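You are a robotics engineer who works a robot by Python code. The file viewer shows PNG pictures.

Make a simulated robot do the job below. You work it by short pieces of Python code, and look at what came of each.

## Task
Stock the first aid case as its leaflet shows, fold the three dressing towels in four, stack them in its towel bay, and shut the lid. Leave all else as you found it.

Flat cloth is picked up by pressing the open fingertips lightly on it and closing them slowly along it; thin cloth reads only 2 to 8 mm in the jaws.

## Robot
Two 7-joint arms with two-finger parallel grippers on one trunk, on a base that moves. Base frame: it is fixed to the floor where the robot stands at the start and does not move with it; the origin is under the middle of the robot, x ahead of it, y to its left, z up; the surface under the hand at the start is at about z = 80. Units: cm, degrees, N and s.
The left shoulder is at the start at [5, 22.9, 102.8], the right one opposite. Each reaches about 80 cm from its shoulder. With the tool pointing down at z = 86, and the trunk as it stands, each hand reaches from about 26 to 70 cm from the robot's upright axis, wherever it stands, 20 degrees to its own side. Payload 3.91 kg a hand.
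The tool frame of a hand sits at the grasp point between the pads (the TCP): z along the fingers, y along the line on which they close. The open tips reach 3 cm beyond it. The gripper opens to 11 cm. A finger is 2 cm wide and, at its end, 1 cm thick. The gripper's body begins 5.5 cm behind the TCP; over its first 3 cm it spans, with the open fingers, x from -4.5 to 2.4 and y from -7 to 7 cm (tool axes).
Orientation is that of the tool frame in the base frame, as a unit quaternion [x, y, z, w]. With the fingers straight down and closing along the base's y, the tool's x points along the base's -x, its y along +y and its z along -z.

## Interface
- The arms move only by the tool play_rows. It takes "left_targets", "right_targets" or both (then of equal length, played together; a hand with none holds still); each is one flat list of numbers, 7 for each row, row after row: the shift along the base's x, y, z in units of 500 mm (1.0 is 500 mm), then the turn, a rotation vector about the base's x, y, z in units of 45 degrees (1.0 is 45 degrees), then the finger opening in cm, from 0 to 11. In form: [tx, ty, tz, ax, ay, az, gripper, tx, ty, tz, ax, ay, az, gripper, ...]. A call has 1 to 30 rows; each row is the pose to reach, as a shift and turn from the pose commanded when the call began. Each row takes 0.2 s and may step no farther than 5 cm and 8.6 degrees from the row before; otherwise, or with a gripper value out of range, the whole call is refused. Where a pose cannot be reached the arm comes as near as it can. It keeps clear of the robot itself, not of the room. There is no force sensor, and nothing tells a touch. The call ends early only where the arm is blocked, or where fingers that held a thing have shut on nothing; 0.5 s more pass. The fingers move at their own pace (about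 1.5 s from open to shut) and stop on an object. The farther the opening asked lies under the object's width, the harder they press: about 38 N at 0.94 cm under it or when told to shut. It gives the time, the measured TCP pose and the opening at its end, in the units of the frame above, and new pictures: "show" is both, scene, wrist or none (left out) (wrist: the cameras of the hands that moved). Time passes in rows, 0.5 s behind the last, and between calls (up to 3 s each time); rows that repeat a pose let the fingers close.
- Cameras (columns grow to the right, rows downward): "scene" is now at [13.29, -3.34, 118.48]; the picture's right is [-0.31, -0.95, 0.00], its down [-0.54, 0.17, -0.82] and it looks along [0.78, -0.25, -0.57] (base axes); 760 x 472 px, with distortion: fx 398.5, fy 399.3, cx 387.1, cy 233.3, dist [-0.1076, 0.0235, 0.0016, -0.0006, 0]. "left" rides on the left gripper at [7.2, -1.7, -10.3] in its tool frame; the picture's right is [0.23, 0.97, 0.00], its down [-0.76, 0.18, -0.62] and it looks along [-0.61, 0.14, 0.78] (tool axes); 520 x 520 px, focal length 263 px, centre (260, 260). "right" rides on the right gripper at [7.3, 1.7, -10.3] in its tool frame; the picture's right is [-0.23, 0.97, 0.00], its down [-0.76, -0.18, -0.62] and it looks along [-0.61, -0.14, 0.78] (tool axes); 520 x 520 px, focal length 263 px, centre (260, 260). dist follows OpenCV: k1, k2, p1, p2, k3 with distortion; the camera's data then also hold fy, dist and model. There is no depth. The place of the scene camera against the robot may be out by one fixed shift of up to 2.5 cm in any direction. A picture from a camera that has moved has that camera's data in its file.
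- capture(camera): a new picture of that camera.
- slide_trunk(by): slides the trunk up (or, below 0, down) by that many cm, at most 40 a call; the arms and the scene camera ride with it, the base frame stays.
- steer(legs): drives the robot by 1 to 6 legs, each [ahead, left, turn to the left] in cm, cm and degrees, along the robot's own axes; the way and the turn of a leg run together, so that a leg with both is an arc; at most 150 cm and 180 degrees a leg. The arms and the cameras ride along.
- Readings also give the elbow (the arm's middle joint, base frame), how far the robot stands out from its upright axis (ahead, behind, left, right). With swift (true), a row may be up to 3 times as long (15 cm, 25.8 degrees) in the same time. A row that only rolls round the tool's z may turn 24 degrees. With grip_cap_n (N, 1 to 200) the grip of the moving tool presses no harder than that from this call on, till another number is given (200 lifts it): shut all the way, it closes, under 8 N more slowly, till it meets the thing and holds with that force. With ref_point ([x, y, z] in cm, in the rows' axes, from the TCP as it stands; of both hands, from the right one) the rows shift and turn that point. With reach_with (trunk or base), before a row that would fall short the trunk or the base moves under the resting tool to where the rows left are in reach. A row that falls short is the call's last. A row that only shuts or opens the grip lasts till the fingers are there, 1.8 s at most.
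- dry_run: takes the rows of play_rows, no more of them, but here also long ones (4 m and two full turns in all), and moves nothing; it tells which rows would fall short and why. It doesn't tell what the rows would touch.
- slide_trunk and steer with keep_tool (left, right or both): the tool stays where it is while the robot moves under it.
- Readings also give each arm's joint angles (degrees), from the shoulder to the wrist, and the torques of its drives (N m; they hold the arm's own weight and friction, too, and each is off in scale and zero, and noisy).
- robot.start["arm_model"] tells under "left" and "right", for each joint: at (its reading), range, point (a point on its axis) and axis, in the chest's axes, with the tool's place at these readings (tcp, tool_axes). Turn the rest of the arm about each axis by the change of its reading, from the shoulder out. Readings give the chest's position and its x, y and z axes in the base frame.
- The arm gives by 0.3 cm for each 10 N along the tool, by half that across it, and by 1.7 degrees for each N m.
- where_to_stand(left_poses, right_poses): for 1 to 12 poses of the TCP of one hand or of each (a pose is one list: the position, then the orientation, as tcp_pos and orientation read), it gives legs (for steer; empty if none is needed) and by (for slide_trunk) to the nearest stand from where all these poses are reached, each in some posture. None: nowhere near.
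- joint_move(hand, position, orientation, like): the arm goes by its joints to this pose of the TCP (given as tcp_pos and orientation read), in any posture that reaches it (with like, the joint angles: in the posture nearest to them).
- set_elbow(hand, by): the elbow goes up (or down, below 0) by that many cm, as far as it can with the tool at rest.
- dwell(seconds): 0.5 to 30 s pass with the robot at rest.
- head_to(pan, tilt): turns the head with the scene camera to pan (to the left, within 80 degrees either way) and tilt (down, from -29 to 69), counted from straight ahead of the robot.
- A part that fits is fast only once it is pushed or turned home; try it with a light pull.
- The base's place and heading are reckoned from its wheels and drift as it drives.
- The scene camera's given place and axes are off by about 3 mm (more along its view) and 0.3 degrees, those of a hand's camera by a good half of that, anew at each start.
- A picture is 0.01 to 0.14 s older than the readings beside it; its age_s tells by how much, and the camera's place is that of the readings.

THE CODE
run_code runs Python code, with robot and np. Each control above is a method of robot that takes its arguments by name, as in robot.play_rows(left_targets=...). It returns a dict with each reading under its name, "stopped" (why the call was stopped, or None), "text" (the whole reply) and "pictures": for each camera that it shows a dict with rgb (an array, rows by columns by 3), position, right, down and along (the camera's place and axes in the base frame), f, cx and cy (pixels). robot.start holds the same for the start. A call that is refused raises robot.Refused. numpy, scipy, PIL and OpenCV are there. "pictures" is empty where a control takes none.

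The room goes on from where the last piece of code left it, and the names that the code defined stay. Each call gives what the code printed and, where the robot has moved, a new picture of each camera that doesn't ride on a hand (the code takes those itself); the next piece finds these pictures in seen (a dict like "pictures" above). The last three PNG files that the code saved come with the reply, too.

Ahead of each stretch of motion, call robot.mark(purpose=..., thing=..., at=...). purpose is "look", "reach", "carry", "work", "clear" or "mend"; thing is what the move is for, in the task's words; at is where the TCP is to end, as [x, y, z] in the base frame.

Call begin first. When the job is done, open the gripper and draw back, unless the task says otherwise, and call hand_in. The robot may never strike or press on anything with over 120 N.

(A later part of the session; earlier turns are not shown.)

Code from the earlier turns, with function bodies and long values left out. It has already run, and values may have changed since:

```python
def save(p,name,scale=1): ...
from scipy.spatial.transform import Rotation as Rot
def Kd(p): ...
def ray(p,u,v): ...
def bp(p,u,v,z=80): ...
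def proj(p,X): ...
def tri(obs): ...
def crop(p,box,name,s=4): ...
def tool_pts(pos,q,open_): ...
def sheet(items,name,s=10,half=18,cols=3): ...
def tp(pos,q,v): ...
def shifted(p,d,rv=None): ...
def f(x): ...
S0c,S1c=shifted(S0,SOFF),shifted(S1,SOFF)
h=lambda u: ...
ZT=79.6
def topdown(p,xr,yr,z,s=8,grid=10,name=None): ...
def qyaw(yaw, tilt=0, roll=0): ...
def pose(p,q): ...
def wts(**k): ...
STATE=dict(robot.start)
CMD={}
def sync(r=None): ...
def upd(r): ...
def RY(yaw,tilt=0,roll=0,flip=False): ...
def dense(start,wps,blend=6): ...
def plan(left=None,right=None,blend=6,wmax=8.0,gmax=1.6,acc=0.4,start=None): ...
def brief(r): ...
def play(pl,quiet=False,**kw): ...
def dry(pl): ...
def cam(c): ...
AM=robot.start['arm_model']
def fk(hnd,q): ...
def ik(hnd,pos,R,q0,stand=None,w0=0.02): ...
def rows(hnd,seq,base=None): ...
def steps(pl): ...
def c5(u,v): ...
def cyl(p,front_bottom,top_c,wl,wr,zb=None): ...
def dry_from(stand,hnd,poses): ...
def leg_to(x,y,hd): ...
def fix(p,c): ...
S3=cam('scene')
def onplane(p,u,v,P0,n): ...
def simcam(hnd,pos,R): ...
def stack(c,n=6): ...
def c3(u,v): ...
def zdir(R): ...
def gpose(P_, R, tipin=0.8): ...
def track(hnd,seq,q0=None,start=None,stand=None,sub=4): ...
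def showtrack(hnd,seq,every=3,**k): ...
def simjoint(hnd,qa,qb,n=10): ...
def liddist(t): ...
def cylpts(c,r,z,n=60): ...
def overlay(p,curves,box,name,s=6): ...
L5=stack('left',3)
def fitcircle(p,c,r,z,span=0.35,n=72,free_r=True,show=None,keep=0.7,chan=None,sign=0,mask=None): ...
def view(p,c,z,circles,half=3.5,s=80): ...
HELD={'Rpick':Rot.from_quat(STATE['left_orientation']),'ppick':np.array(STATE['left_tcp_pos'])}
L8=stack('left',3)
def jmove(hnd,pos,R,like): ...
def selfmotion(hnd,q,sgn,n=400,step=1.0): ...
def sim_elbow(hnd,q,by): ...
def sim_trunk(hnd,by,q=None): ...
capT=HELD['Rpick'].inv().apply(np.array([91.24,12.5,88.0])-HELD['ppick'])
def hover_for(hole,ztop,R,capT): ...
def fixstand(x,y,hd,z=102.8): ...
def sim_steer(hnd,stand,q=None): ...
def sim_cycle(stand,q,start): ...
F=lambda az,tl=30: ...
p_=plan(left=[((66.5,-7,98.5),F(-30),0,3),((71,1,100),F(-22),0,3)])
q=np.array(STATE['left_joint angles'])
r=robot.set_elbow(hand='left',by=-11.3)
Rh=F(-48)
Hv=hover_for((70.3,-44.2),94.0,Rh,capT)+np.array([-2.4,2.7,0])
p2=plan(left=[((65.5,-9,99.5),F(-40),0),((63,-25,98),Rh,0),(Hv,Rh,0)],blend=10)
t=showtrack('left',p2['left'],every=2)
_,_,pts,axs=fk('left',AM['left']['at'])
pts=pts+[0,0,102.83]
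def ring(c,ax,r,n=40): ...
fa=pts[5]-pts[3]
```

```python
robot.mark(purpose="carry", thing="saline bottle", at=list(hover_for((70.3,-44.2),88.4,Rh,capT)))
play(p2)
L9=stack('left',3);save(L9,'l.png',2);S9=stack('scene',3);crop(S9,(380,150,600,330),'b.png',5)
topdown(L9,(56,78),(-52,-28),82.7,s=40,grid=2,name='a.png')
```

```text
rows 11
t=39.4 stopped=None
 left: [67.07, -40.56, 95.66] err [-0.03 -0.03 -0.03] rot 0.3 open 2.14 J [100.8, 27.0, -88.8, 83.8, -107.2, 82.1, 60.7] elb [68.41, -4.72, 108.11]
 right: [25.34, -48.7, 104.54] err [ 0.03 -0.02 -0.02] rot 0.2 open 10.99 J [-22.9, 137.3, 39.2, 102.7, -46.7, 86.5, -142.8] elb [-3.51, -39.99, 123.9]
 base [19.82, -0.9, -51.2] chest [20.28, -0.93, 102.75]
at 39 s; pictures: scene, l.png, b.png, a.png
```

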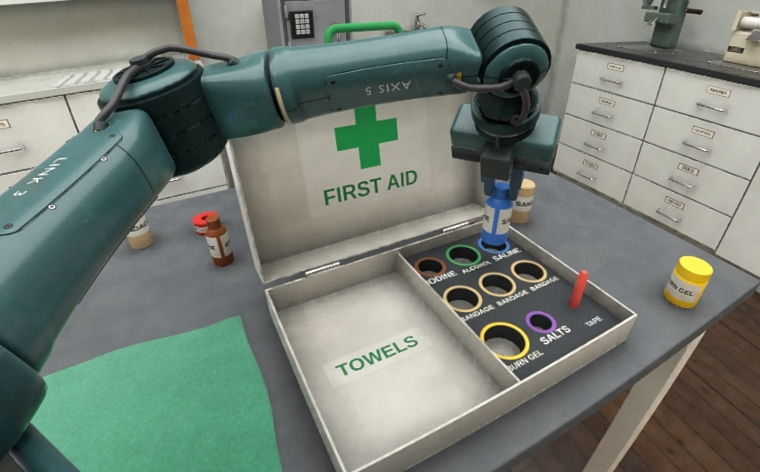

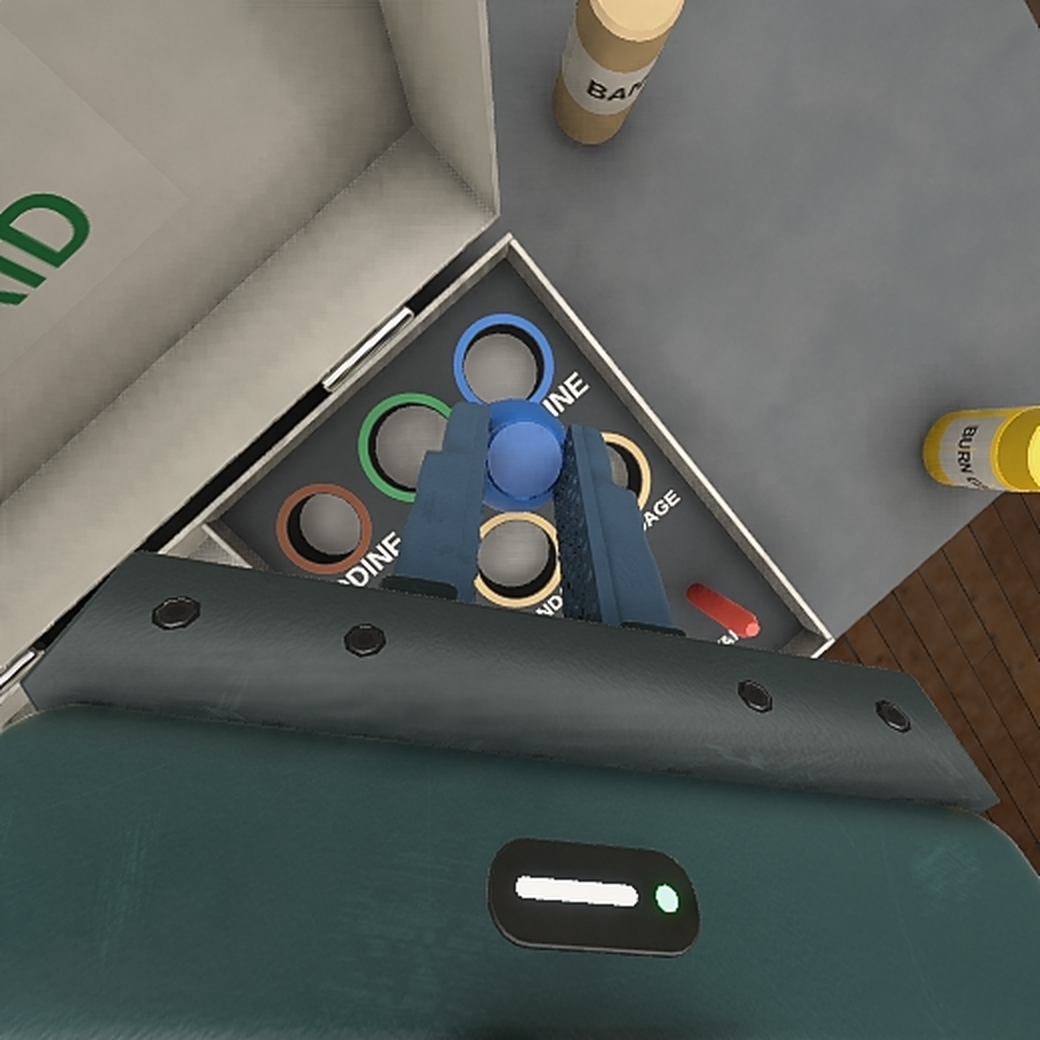

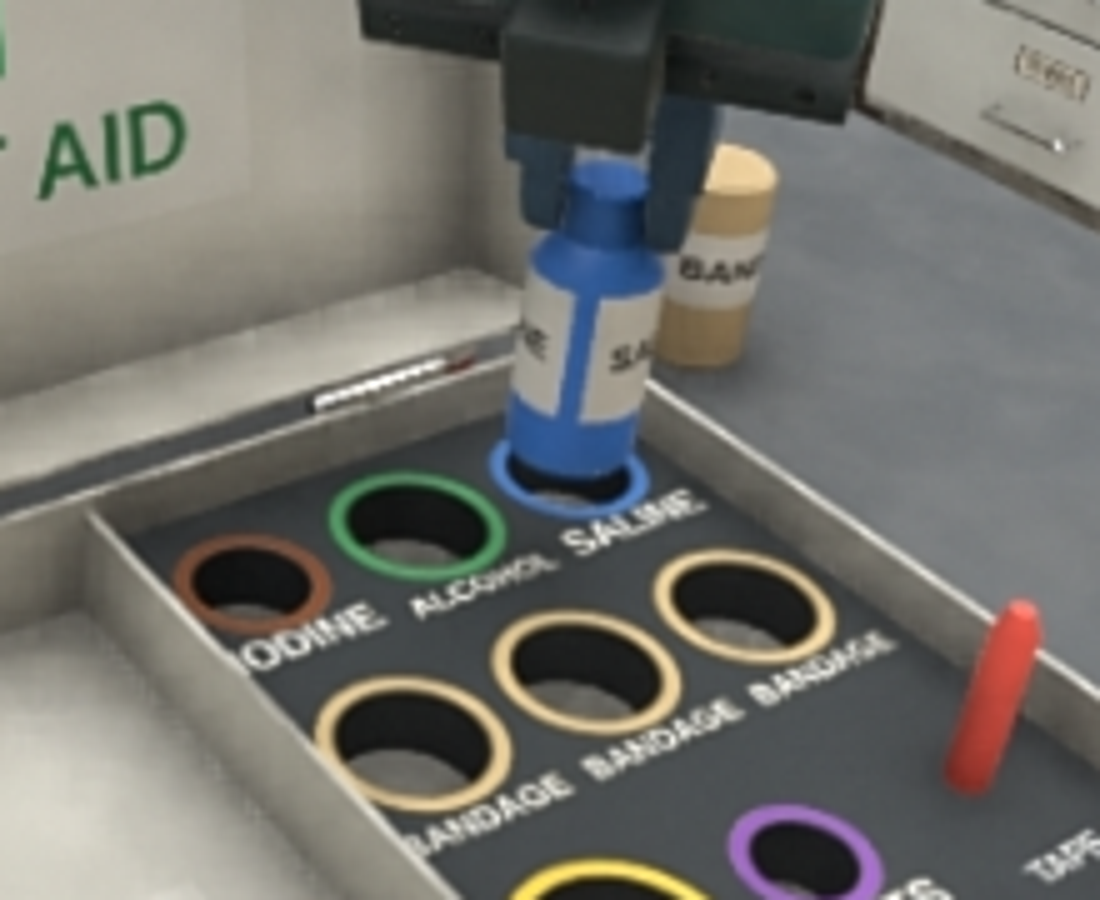

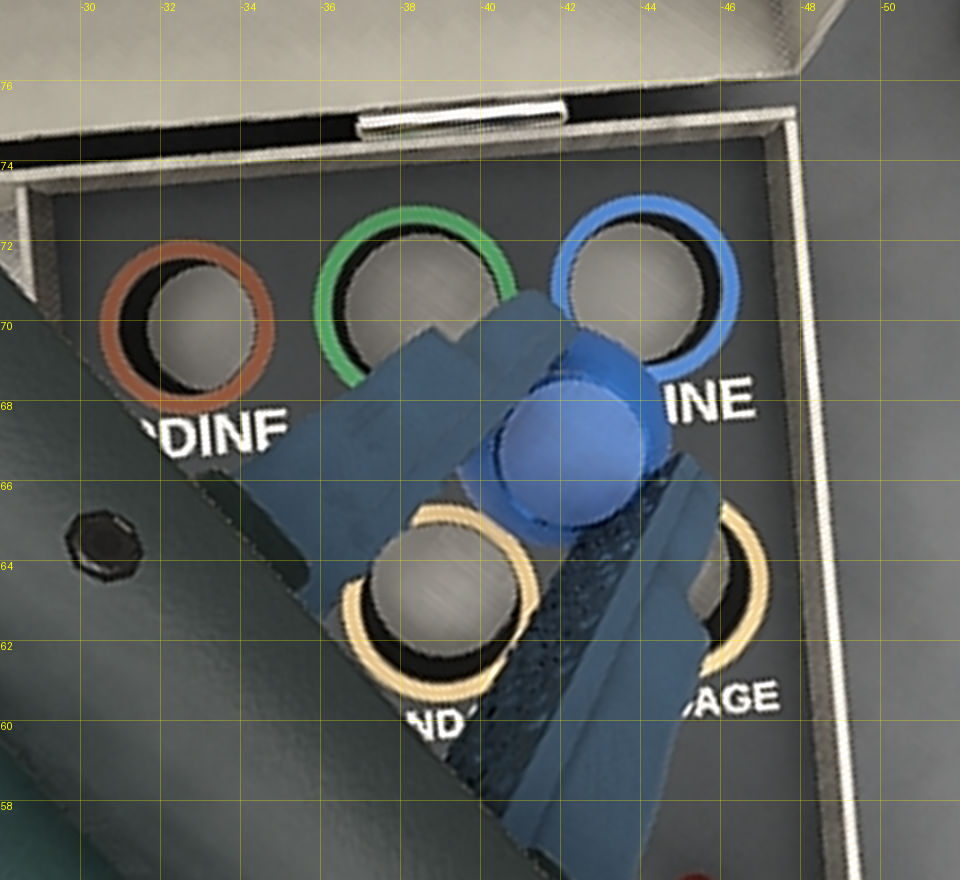

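```python
ZI=82.5
def fitring(p,c,r,z,chan):
    c1,r1,n1=fitcircle(p,c,r,z,span=.45,chan=chan,sign=-1);return c1,r1,n1
for z in(82.7,82.3):
    a=fitring(L9,(70.8,-44.15),2.35,z,(-1,0,1));b=fitring(L9,(70.3,-38.4),2.5,z,(-1,2,-1));c=fitring(L9,(69.85,-32.68),2.17,z,(1,0,-1));d=fitring(L9,(62.9,-39),2.45,z,(1,0,-1))
    print(z,a,b,c,d,np.linalg.norm(a[0]-c[0]),np.linalg.norm(b[0]-d[0]),sep='\n  ')
for z in(82.7,82.3):
    a=fitring(S3,(70.3,-44.24),2.35,z,(-1,0,1));b=fitring(S3,(69.83,-38.4),2.5,z,(-1,2,-1));c=fitring(S3,(69.34,-32.5),2.17,z,(1,0,-1));d=fitring(S3,(62.2,-38.9),2.45,z,(1,0,-1))
    print(z,a,b,c,d,np.linalg.norm(a[0]-c[0]),np.linalg.norm(b[0]-d[0]),sep='\n  ')
def tcp(hnd): return np.array(STATE[hnd+'_tcp_pos']),Rot.from_quat(STATE[hnd+'_orientation'])
p,R=tcp('left');C=p+R.apply(capT);print('cap pred',C)
cc=fitcircle(L9,C,1.02,C[2],chan=(1,1,1),sign=-1);print('cap',cc)
bb=fitcircle(L9,C,1.8,C[2]-2.6,chan=(-1,0,1),sign=-1,mask=lambda a:(np.abs((a+48+180)%360-180)<38)|(np.abs((a+48)%360-180)<30));print('body',bb)
view(L9,bb[0],C[2]-2.6,[(bb[0],bb[1])],half=3,s=120).save('a.png')
overlay(S9,[cylpts(cc[0],1.02,C[2]),cylpts(cc[0],1.8,C[2]-2.7),cylpts(cc[0],1.8,C[2]-8.4),cylpts((70.8,-44.15),2.35,82.7)],(465,170,535,265),'b.png',11)
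```

```text
82.7
  (array([ 70.79, -44.14]), np.float64(2.335132538239596), 55)
  (array([ 70.32, -38.38]), np.float64(2.5242522561843272), 45)
  (array([ 69.83, -32.67]), np.float64(2.1607568539687745), 71)
  (array([ 62.95, -38.99]), np.float64(2.452396414835644), 41)
  11.504083407121701
  7.394871533083343
82.3
  (array([ 70.81, -44.19]), np.float64(2.367704063879444), 54)
  (array([ 70.33, -38.36]), np.float64(2.5686545750342518), 43)
  (array([ 69.84, -32.55]), np.float64(2.197984617135695), 72)
  (array([ 62.83, -38.98]), np.float64(2.4803484278477286), 38)
  11.681453494609435
  7.517525983091625
82.7
  (array([ 70.39, -44.31]), np.float64(2.5172043578687897), 33)
  (array([ 69.84, -38.36]), np.float64(2.698238096498265), 37)
  (array([ 69.33, -32.49]), np.float64(2.2858686708892346), 34)
  (array([ 62.28, -38.98]), np.float64(2.600726740405584), 48)
  11.874688221906032
  7.587809013192619
82.3
  (array([ 70.86, -44.69]), np.float64(2.549253374709697), 31)
  (array([ 70.28, -38.69]), np.float64(2.7501593649192455), 42)
  (array([ 69.78, -32.76]), np.float64(2.307795497991362), 36)
  (array([ 62.63, -39.33]), np.float64(2.632565153855919), 48)
  11.977238459120638
  7.682399870141159
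cap pred [ 67.87 -41.53  93.97]
cap (array([ 67.89, -41.51]), np.float64(1.0173527784907672), 63)
body (array([ 67.87, -41.5 ]), np.float64(1.8166880964153849), 23)
at 39 s; pictures: a.png, b.png
```

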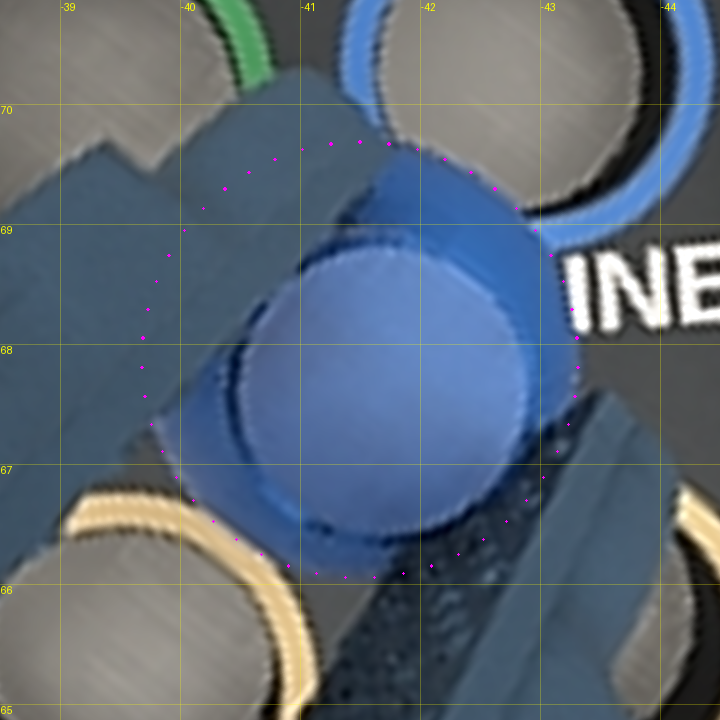

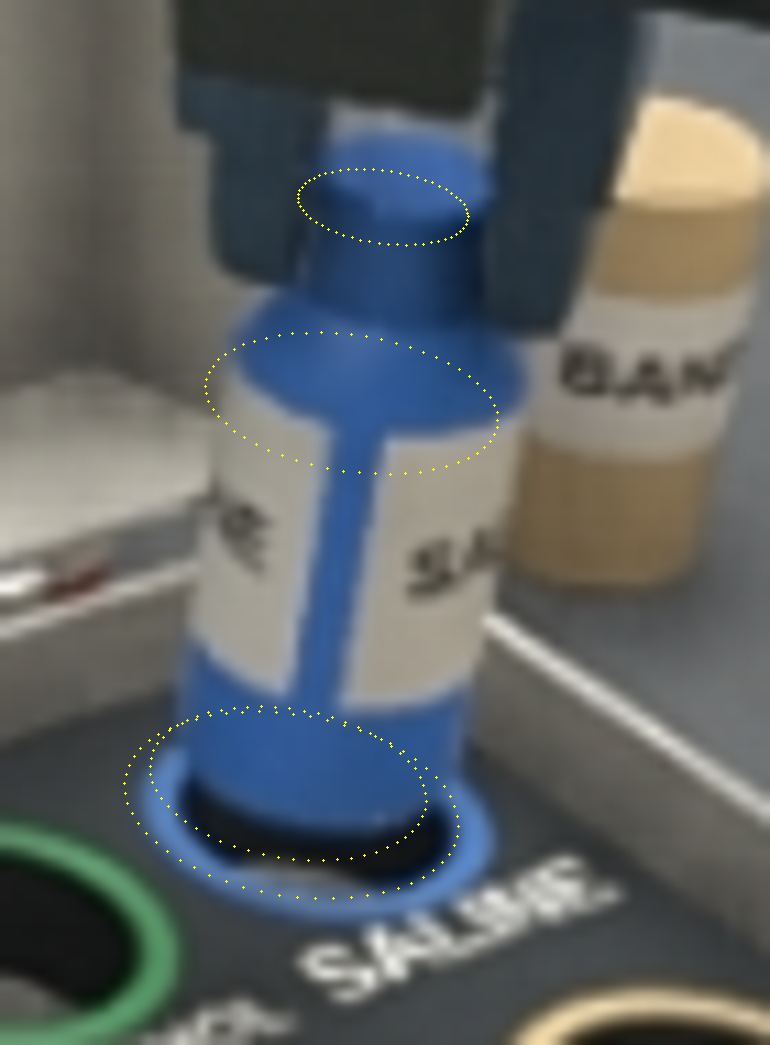

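```python
ZI=82.05
RINGS={'sal':(2.37,(-1,0,1)),'alc':(2.57,(-1,2,-1)),'iod':(2.2,(1,0,-1)),'b2':(2.5,(1,0,-1)),'b1':(2.5,(1,0,-1)),'b3':(2.5,(1,0,-1)),'salts':(1.85,(1,-2,1)),'gel':(2.8,(1,1,-2))}
HOLE={'sal':(70.8,-44.2),'alc':(70.33,-38.35),'iod':(69.84,-32.5),'b2':(62.8,-39),'b3':(63.3,-44.85),'b1':(62.3,-33.1),'salts':(54.8,-39.7),'gel':(54.3,-33.8)}
def rings(p,names,z=None,off=(0,0)):
    o={}
    for n in names:
        c,r,k=fitring(p,np.array(HOLE[n])+off,RINGS[n][0],ZI if z is None else z,RINGS[n][1]);o[n]=(c,r,k);print(' ',n,c,round(r,2),k,'d',c-HOLE[n])
    return o
o=rings(L9,['sal','alc','iod','b2','b3'])
for n in('sal','alc','iod','b2'): HOLE[n]=o[n][0]
capT=R.inv().apply(np.array([67.88,-41.505,C[2]])-p)
T=hover_for(HOLE['sal'],91.1,Rh,capT)
play(plan(left=[(T+[0,0,1.2],Rh,0,2.5,1.5),(T,Rh,0,1.5)]))
L10=stack('left',3);S10=stack('scene',4)
p,R=tcp('left');C=p+R.apply(capT);print('cap',C,fitcircle(L10,C,1.02,C[2],chan=(1,1,1),sign=-1))
o=rings(L10,['alc','iod','b2'])
crop(S10,(465,185,535,265),'b.png',12);crop(L10,(130,150,380,320),'a.png',5)
```

```text
sal [ 70.82 -44.23] 2.39 54 d [ 0.02 -0.03]
  alc [ 70.34 -38.33] 2.59 42 d [0.01 0.02]
  iod [ 69.84 -32.47] 2.22 72 d [-0.    0.03]
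  b2 [ 62.78 -38.95] 2.51 40 d [-0.02  0.05]
  b3 [ 63.25 -44.8 ] 2.58 26 d [-0.05  0.05]
rows 4
t=40.6 stopped=None
 left: [70.01, -43.38, 92.72] err [-0.   -0.09 -0.07] rot 0.3 open 2.14 J [97.3, 23.4, -89.9, 73.3, -108.9, 77.0, 55.0] elb [67.6, -6.6, 106.49]
 right: [25.35, -48.7, 104.55] err [ 0.04 -0.02 -0.01] rot 0.2 open 10.99 J [-22.9, 137.3, 39.2, 102.7, -46.7, 86.5, -142.8] elb [-3.51, -39.99, 123.9]
 base [19.82, -0.9, -51.2] chest [20.29, -0.93, 102.75]
cap [ 70.82 -44.33  91.03] (array([ 70.82, -44.32]), np.float64(1.0171805852523566), 58)
  alc [ 70.37 -38.36] 2.59 33 d [ 0.03 -0.03]
  iod [ 69.79 -32.48] 2.35 27 d [-0.05 -0.  ]
  b2 [ 62.7  -39.06] 2.56 31 d [-0.08 -0.11]
at 41 s; pictures: scene, b.png, a.png
```

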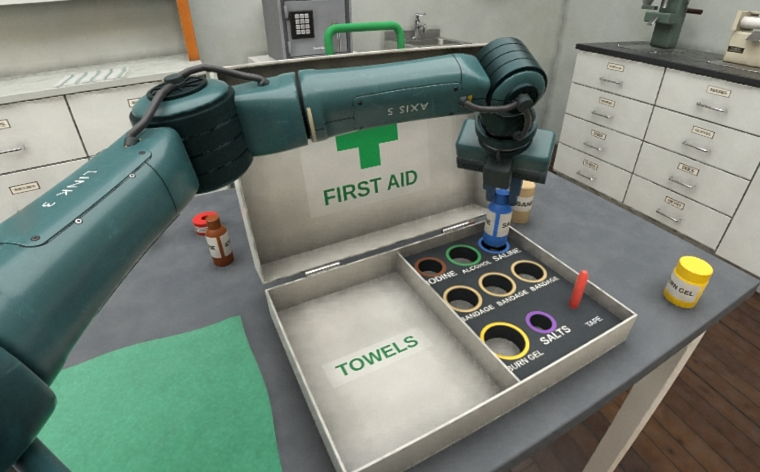

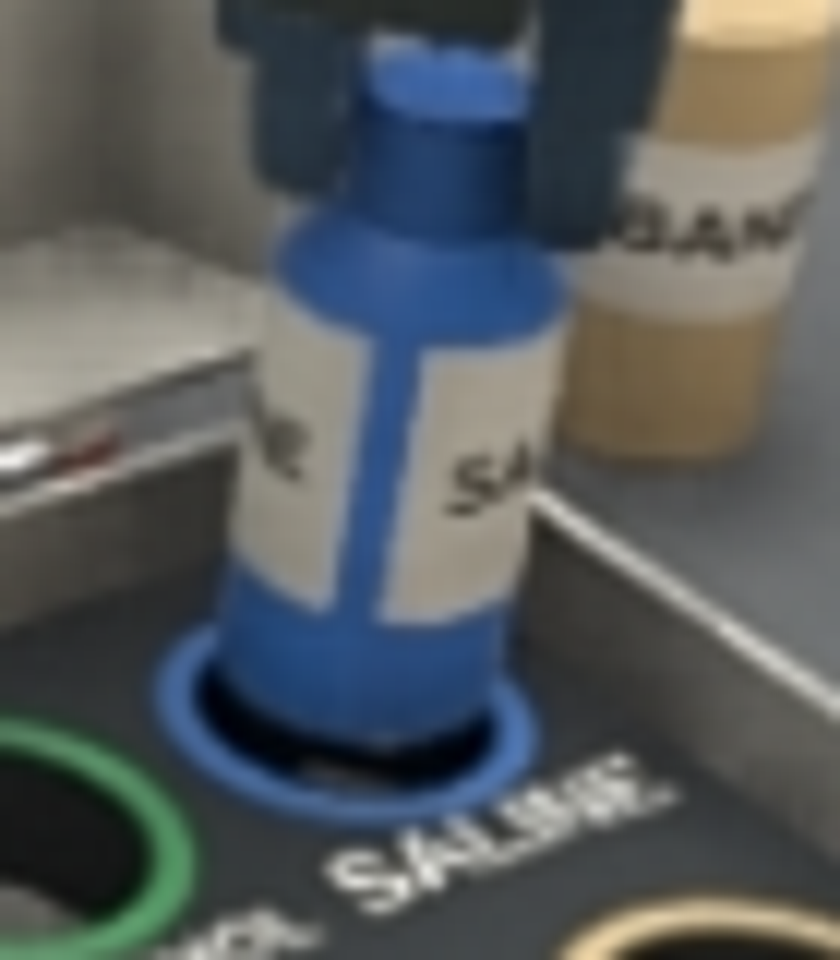

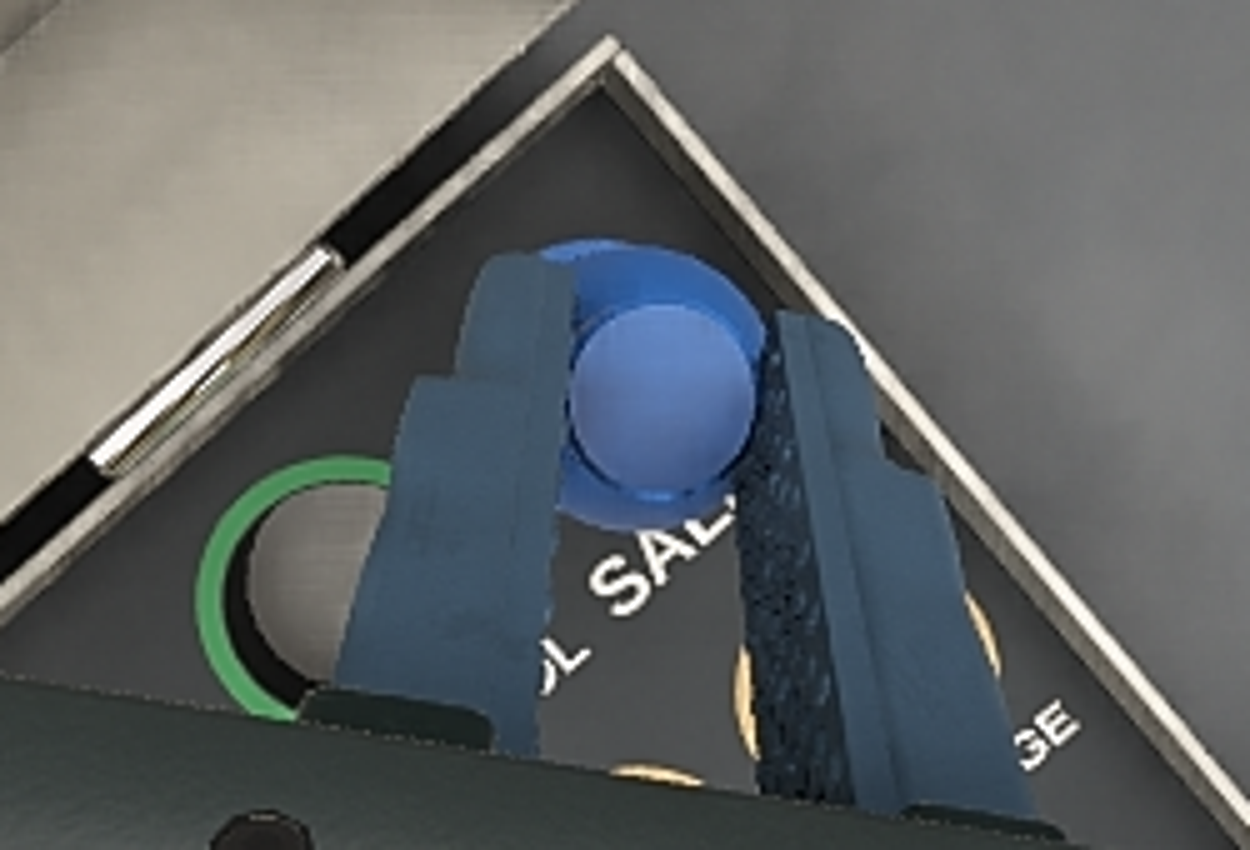

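```python
print(STATE['left_joint torques'])
T2=CMD['left'][0]+[0,0.06,-2.9]
play(plan(left=[(T2,Rh,0,0.6)]));print(STATE['left_joint torques'])
S11=stack('scene',4);crop(S11,(465,185,535,265),'b.png',12)
L11=cam('left');p,R=tcp('left');C=p+R.apply(capT);print('cap',C,fitcircle(L11,C,1.02,C[2],chan=(1,1,1),sign=-1))
```

```text
[15.6, -0.42, 7.2, 0.17, -0.34, -0.41, 0.12]
rows 6
t=42.0 stopped=None
 left: [70.05, -43.3, 90.02] err [ 0.04 -0.07  0.13] rot 0.2 open 2.14 J [94.8, 23.9, -90.9, 74.3, -110.9, 74.7, 56.4] elb [67.81, -6.48, 105.21]
 right: [25.33, -48.69, 104.56] err [ 0.02 -0.01  0.  ] rot 0.2 open 10.99 J [-22.9, 137.3, 39.2, 102.7, -46.7, 86.5, -142.8] elb [-3.51, -39.99, 123.9]
 base [19.82, -0.9, -51.2] chest [20.27, -0.92, 102.76]
[14.04, -0.09, 6.05, 0.49, -0.19, -0.39, 0.14]
cap [ 70.86 -44.24  88.33] (array([ 70.88, -44.26]), np.float64(1.0182061033993226), 55)
at 42 s; pictures: scene, b.png
```

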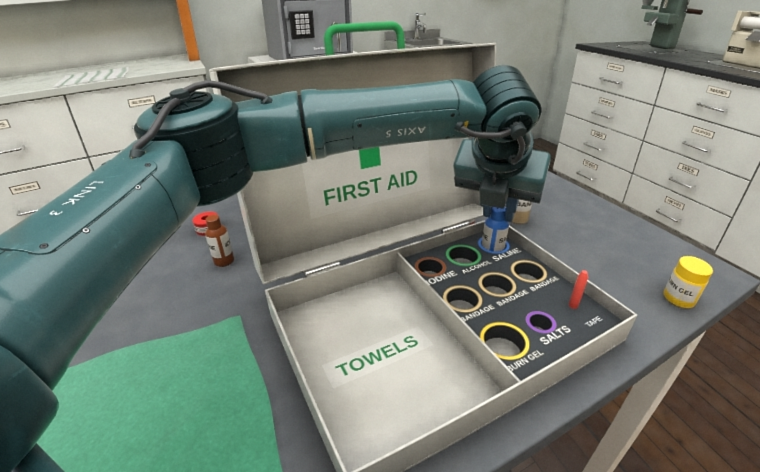

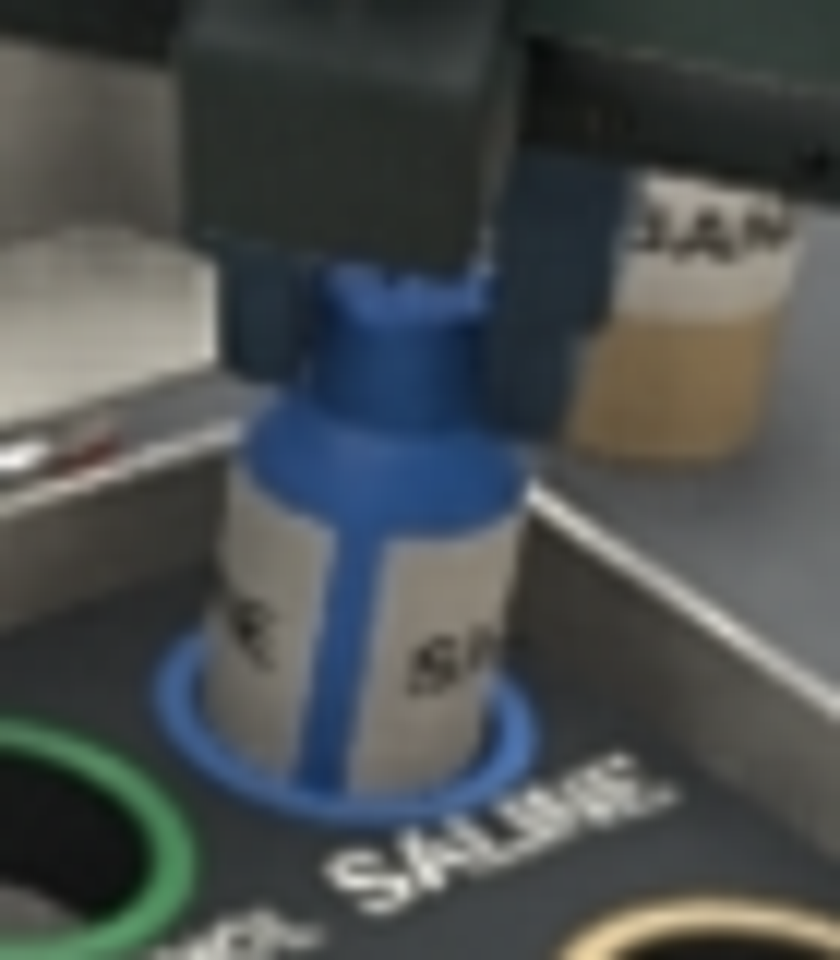

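```python
robot.mark(purpose="work", thing="saline bottle pressed home", at=list(T2+[0,0,-.4]))
play({'left':[(T2+[0,0,-.2],Rh,0),(T2+[0,0,-.4],Rh,0)]});print(STATE['left_joint torques'])
play({'left':[(T2+[0,0,.1],Rh,0),(T2+[0,0,.5],Rh,0)]});print(STATE['left_joint torques'])
S12=stack('scene',4);crop(S12,(465,185,535,265),'b.png',12)
```

```text
rows 2
t=42.6 stopped=None
 left: [70.02, -43.27, 90.02] err [ 0.01 -0.04  0.53] rot 0.5 open 2.14 J [94.7, 24.0, -91.0, 74.5, -111.2, 74.6, 56.6] elb [67.79, -6.5, 105.12]
 right: [25.3, -48.66, 104.58] err [-0.01  0.02  0.02] rot 0.2 open 10.99 J [-22.9, 137.3, 39.2, 102.7, -46.7, 86.5, -142.8] elb [-3.51, -39.99, 123.9]
 base [19.82, -0.9, -51.2] chest [20.23, -0.88, 102.76]
[10.84, -0.5, 3.61, 0.82, 0.42, -0.26, 0.18]
rows 2
t=43.5 stopped=None
 left: [70.06, -43.27, 90.29] err [ 0.05 -0.04 -0.1 ] rot 0.2 open 2.14 J [95.1, 23.9, -90.7, 74.2, -110.6, 75.1, 56.2] elb [67.79, -6.49, 105.3]
 right: [25.34, -48.71, 104.56] err [ 0.03 -0.03  0.  ] rot 0.2 open 10.99 J [-22.9, 137.3, 39.2, 102.6, -46.7, 86.5, -142.8] elb [-3.51, -39.99, 123.9]
 base [19.82, -0.9, -51.2] chest [20.28, -0.93, 102.74]
[16.28, -0.91, 7.52, 0.11, -0.34, -0.35, 0.09]
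at 43 s; pictures: scene, b.png
```

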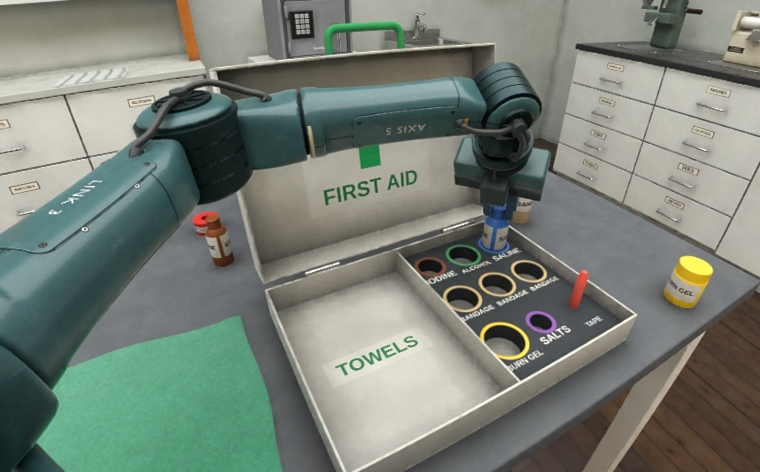

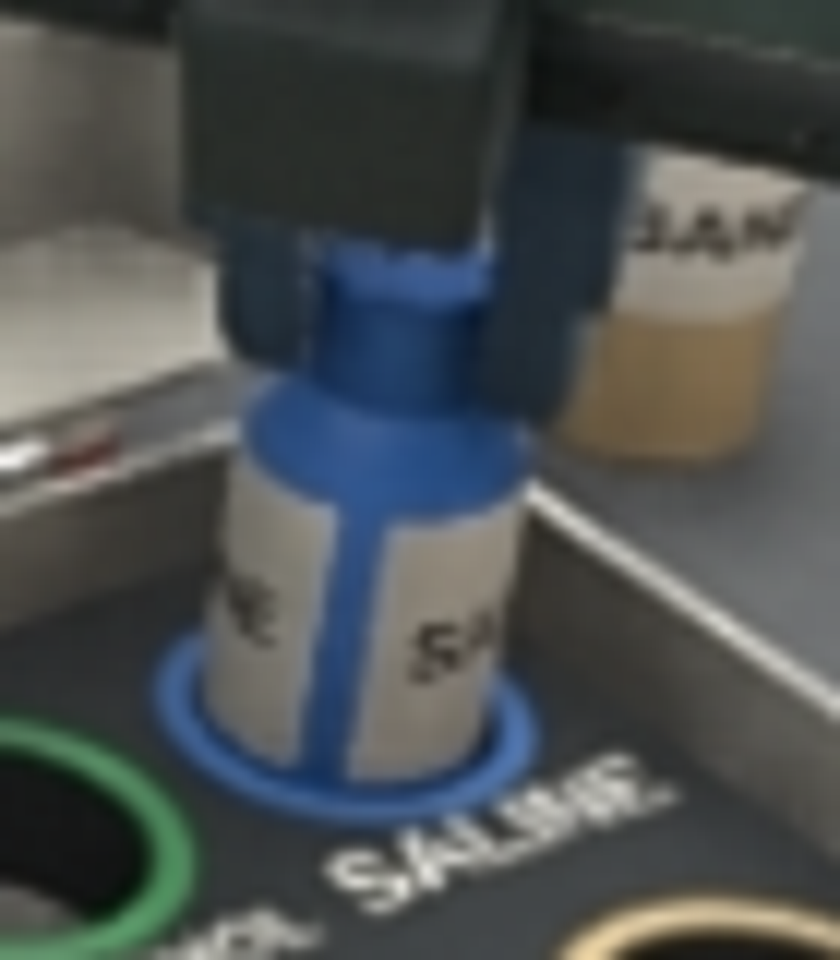

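```python
play({'left':[(T2+[0,0,d],Rh,0) for d in(0,-.5,-1.0,-1.4,-1.4)]});print(STATE['left_joint torques'])
play({'left':[(T2+[0,0,d],Rh,0) for d in(-.6,.1,.55)]});print(STATE['left_joint torques'])
S13=stack('scene',4);crop(S13,(465,185,535,265),'b.png',12)
```

```text
rows 5
t=44.6 stopped=None
 left: [69.95, -43.23, 90.0] err [-0.06  0.    1.51] rot 1.2 open 2.14 J [94.4, 24.1, -91.0, 75.0, -112.1, 74.3, 57.2] elb [67.9, -6.41, 105.0]
 right: [25.2, -48.58, 104.63] err [-0.11  0.1   0.07] rot 0.3 open 10.99 J [-22.9, 137.3, 39.2, 102.7, -46.7, 86.4, -142.7] elb [-3.51, -39.99, 124.0]
 base [19.82, -0.9, -51.2] chest [20.14, -0.8, 102.77]
[4.16, -2.13, -2.16, 1.71, 2.06, 0.08, 0.21]
rows 3
t=45.5 stopped=None
 left: [70.03, -43.31, 90.42] err [ 0.02 -0.08 -0.02] rot 0.3 open 2.14 J [95.0, 23.8, -90.5, 74.1, -110.7, 75.3, 56.1] elb [67.8, -6.51, 105.31]
 right: [25.31, -48.71, 104.62] err [ 0.   -0.03  0.06] rot 0.1 open 10.99 J [-22.9, 137.4, 39.2, 102.6, -46.7, 86.6, -142.8] elb [-3.5, -39.99, 123.9]
 base [19.82, -0.9, -51.2] chest [20.24, -0.92, 102.73]
[15.84, -1.26, 7.32, -0.16, -0.29, -0.36, 0.06]
at 46 s; pictures: scene, b.png
```

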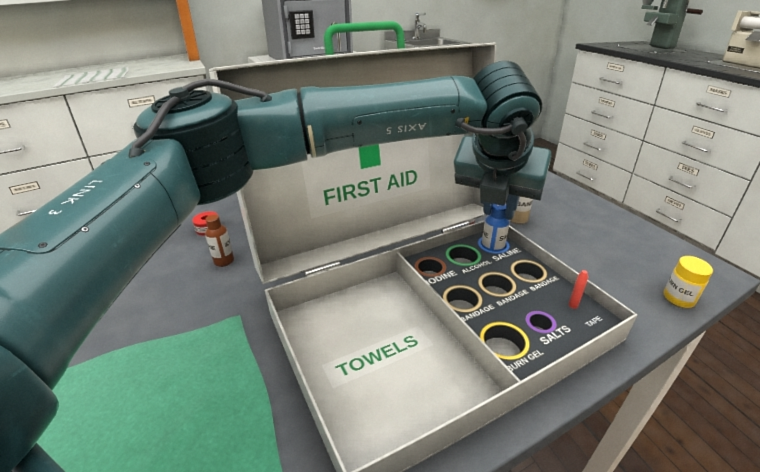

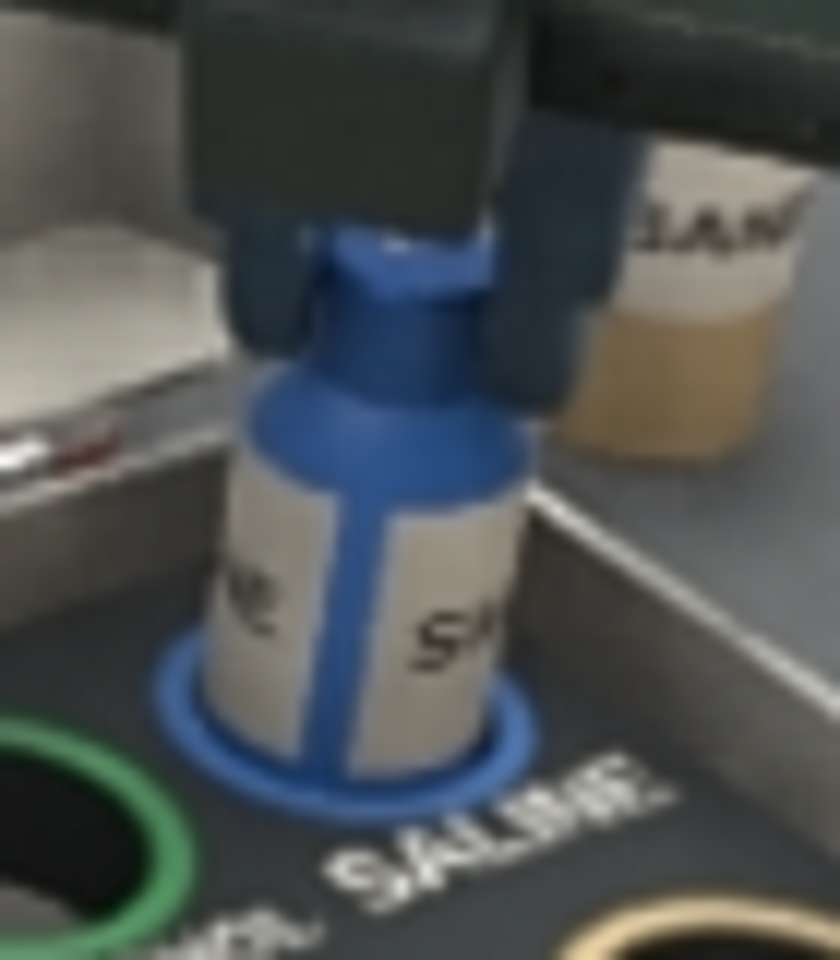

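```python
robot.mark(purpose="clear", thing="saline bottle", at=list(T2+[0,0,5]))
play({'left':[(T2+[0,0,.1],Rh,0),(T2+[0,0,.1],Rh,0),(T2+[0,0,.1],Rh,4.2)]})
print('alc',tri([(L5,h(368),h(8)),(S3,h(187),h(385))]),bp(L5,h(398),h(152),ZT),bp(L8,h(318),h(72),ZT))
def back_path(az_end,P_end,g,z=98.5):
    c=CMD['left']
    return [(c[0]+[-.5,.5,5.5],c[1],c[2],3.5,4),((63,-24,z),F(-48),g),((66,-6,z),F(-42),g),(np.array([80,7,z])*.6+np.array([P_end[0],P_end[1],z])*.4-[2,0,0],F((az_end-30)/2),g),(P_end,F(az_end),g)]
Ga=gpose((105.3,14.9,87.85),F(0))
pb=plan(left=back_path(0,Ga+[0,0,4.5],5.5),blend=9);steps(pb)
t=showtrack('left',pb['left'],every=3);print(liddist(t).min());print(dry(pb))
```

```text
rows 3
t=46.4 stopped=None
 left: [70.0, -43.21, 89.98] err [-0.01  0.02 -0.01] rot 0.3 open 4.23 J [94.6, 24.1, -90.7, 74.6, -111.1, 75.0, 56.5] elb [67.88, -6.39, 105.12]
 right: [25.32, -48.71, 104.6] err [ 0.01 -0.03  0.04] rot 0.1 open 10.99 J [-22.9, 137.4, 39.2, 102.6, -46.7, 86.5, -142.8] elb [-3.5, -39.99, 123.9]
 base [19.82, -0.9, -51.2] chest [20.25, -0.92, 102.75]
alc (array([104.89,  14.72,  87.98]), [0.12, 0.12]) [105.04  14.65  79.6 ] [104.87  14.48  79.6 ]
left 21 max step 4.438589392894036 4.6631947764917765
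0 tcp [ 70. -43.  92.] q [  96.   24.  -90.   74. -110.   76.   56.] elb [ 68.  -6. 106.] err 0.0
3 tcp [ 67. -35.  97.] q [ 102.   37.  -87.   98. -106.   86.   64.] elb [ 70.   0. 108.] err 0.0
6 tcp [ 64. -22.  98.] q [106.  56. -83. 125. -99.  93.  72.] elb [ 72.  11. 108.] err 0.0
9 tcp [66. -9. 99.] q [110.  83. -79. 139. -92.  95.  63.] elb [ 68.  25. 105.] err 0.0
12 tcp [75.  1. 98.] q [110. 102. -79. 131. -96.  96.  47.] elb [ 62.  32. 102.] err 0.0
15 tcp [86.  9. 98.] q [ 107.  105.  -81.  111. -104.   92.   37.] elb [ 61.  33. 101.] err 0.0
18 tcp [98. 13. 96.] q [ 104.   95.  -85.   81. -110.   83.   30.] elb [ 65.  30. 103.] err 0.0
20 tcp [104.  15.  94.] q [ 102.   87.  -87.   62. -110.   77.   26.] elb [ 68.  26. 104.] err 0.02
9.0
every row is in reach
at 46 s; pictures: scene
```

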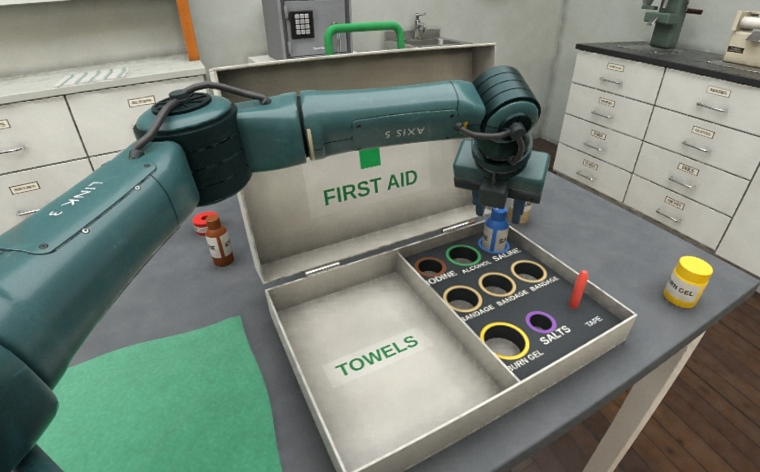

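```python
Ga=gpose((104.95,14.65,87.85),F(0))
pb=plan(left=back_path(0,Ga+[0,0,4.5],5.5),blend=9)
robot.mark(purpose="reach", thing="alcohol bottle", at=list(Ga))
play(pb)
L=stack('left',3);save(L,'l.png',2)
c,r,n=fitcircle(L,(104.95,14.65),1.15,88.0,span=.45,chan=(1,1,1),sign=-1);print(c,r,n)
view(L,c,88,[(c,r)]).save('a.png')
```

```text
rows 21
t=51.1 stopped=None
 left: [103.85, 14.64, 94.24] err [-0.   -0.01 -0.02] rot 0.2 open 5.34 J [99.0, 87.2, -83.5, 63.6, -109.9, 77.3, 26.8] elb [67.51, 26.11, 103.72]
 right: [25.31, -48.71, 104.6] err [ 0.   -0.03  0.04] rot 0.1 open 10.99 J [-23.0, 137.3, 39.1, 102.9, -46.8, 86.3, -142.7] elb [-3.5, -40.02, 124.1]
 base [19.82, -0.9, -51.2] chest [20.28, -0.94, 102.9]
[105.2   14.86] 1.1407709963647878 72
at 51 s; pictures: scene, l.png, a.png
```

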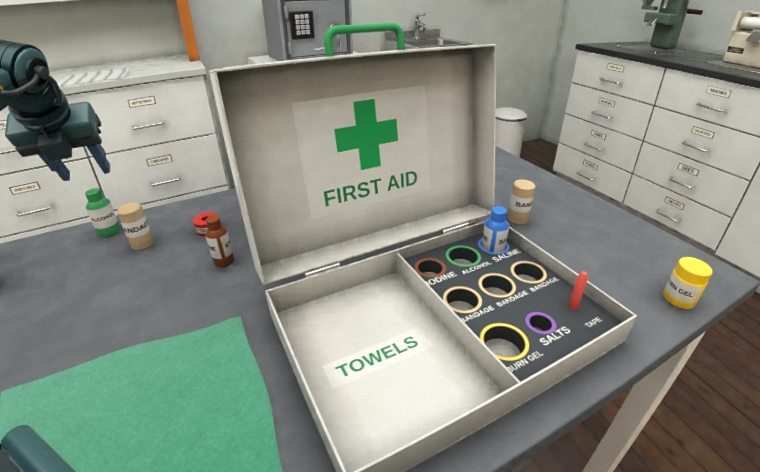

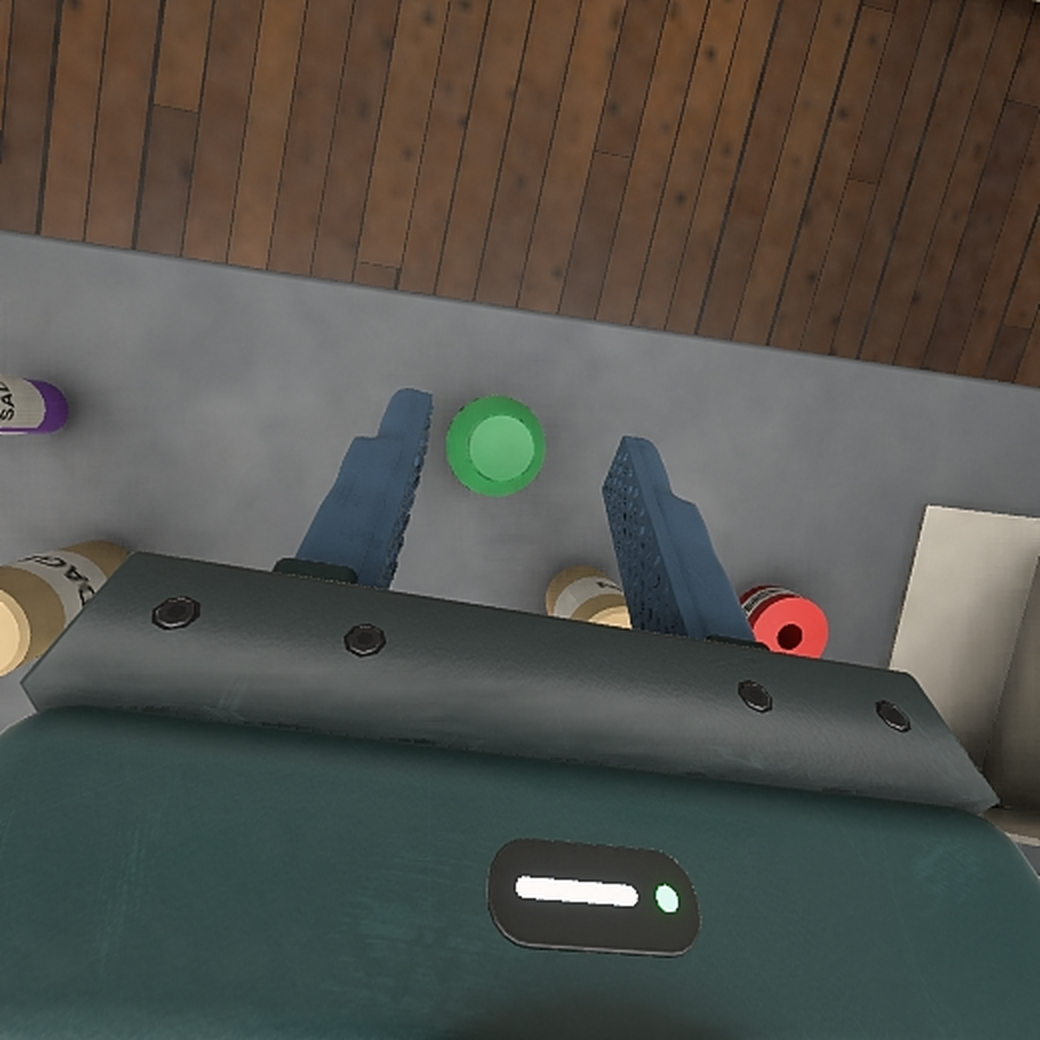

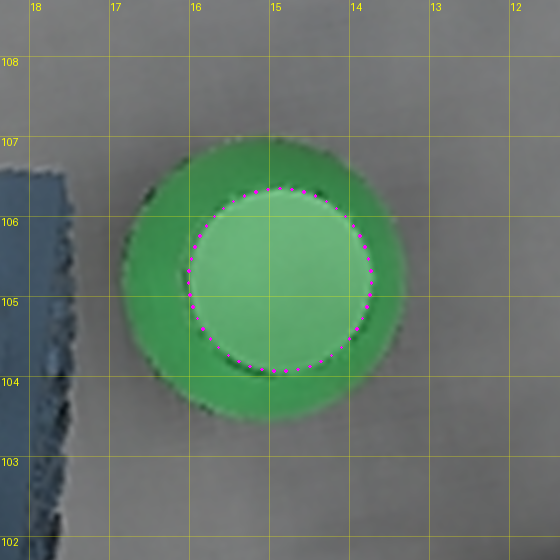

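```python
def grasp(hnd,c,ztop,zc,R,r,chan=(1,1,1),tipin=.8,minn=35,g=None):
    G=gpose((c[0],c[1],zc),R,tipin)
    play(plan(**{hnd:[(G,R,g or CMD[hnd][2],2.0)]}),quiet=True)
    L=cam(hnd);c2,r2,n=fitcircle(L,c,r,ztop,chan=chan,sign=-1);print('before closing',c2,round(r2,2),n,'err',tcp(hnd)[0]-G)
    if n<minn or np.linalg.norm(c2-np.array(c[:2]))>.35:
        save(L,'l.png',2);raise RuntimeError('not where expected')
    play({hnd:[(G,R,0)]})
    L=stack(hnd,3);c3_,r3,n=fitcircle(L,c2,r,ztop,chan=chan,sign=-1);print('held',c3_,round(r3,2),n);save(L,'l.png',2)
    p,Rm=tcp(hnd);HELD.update(capT=Rm.inv().apply(np.array([*c3_,ztop])-p),r=r3,chan=chan,ztop=ztop);print('capT',HELD['capT'])
    return G
G=grasp('left',c,88.0,87.85,F(0),1.14)
```

```text
before closing [105.21  14.88] 1.14 68 err [ 0.01 -0.03 -0.04]
rows 1
t=54.1 stopped=None
 left: [104.11, 14.84, 89.73] err [ 0.01 -0.02 -0.03] rot 0.0 open 2.42 J [93.2, 88.5, -86.7, 64.5, -106.8, 69.4, 29.0] elb [67.2, 26.7, 103.2]
 right: [25.32, -48.71, 104.59] err [ 0.01 -0.03  0.03] rot 0.1 open 10.99 J [-23.0, 137.3, 39.1, 102.9, -46.8, 86.3, -142.7] elb [-3.5, -40.02, 124.1]
 base [19.82, -0.9, -51.2] chest [20.29, -0.95, 102.9]
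held [105.22  14.74] 1.14 68
capT [0.09 0.1  2.05]
at 54 s; pictures: scene, l.png
```

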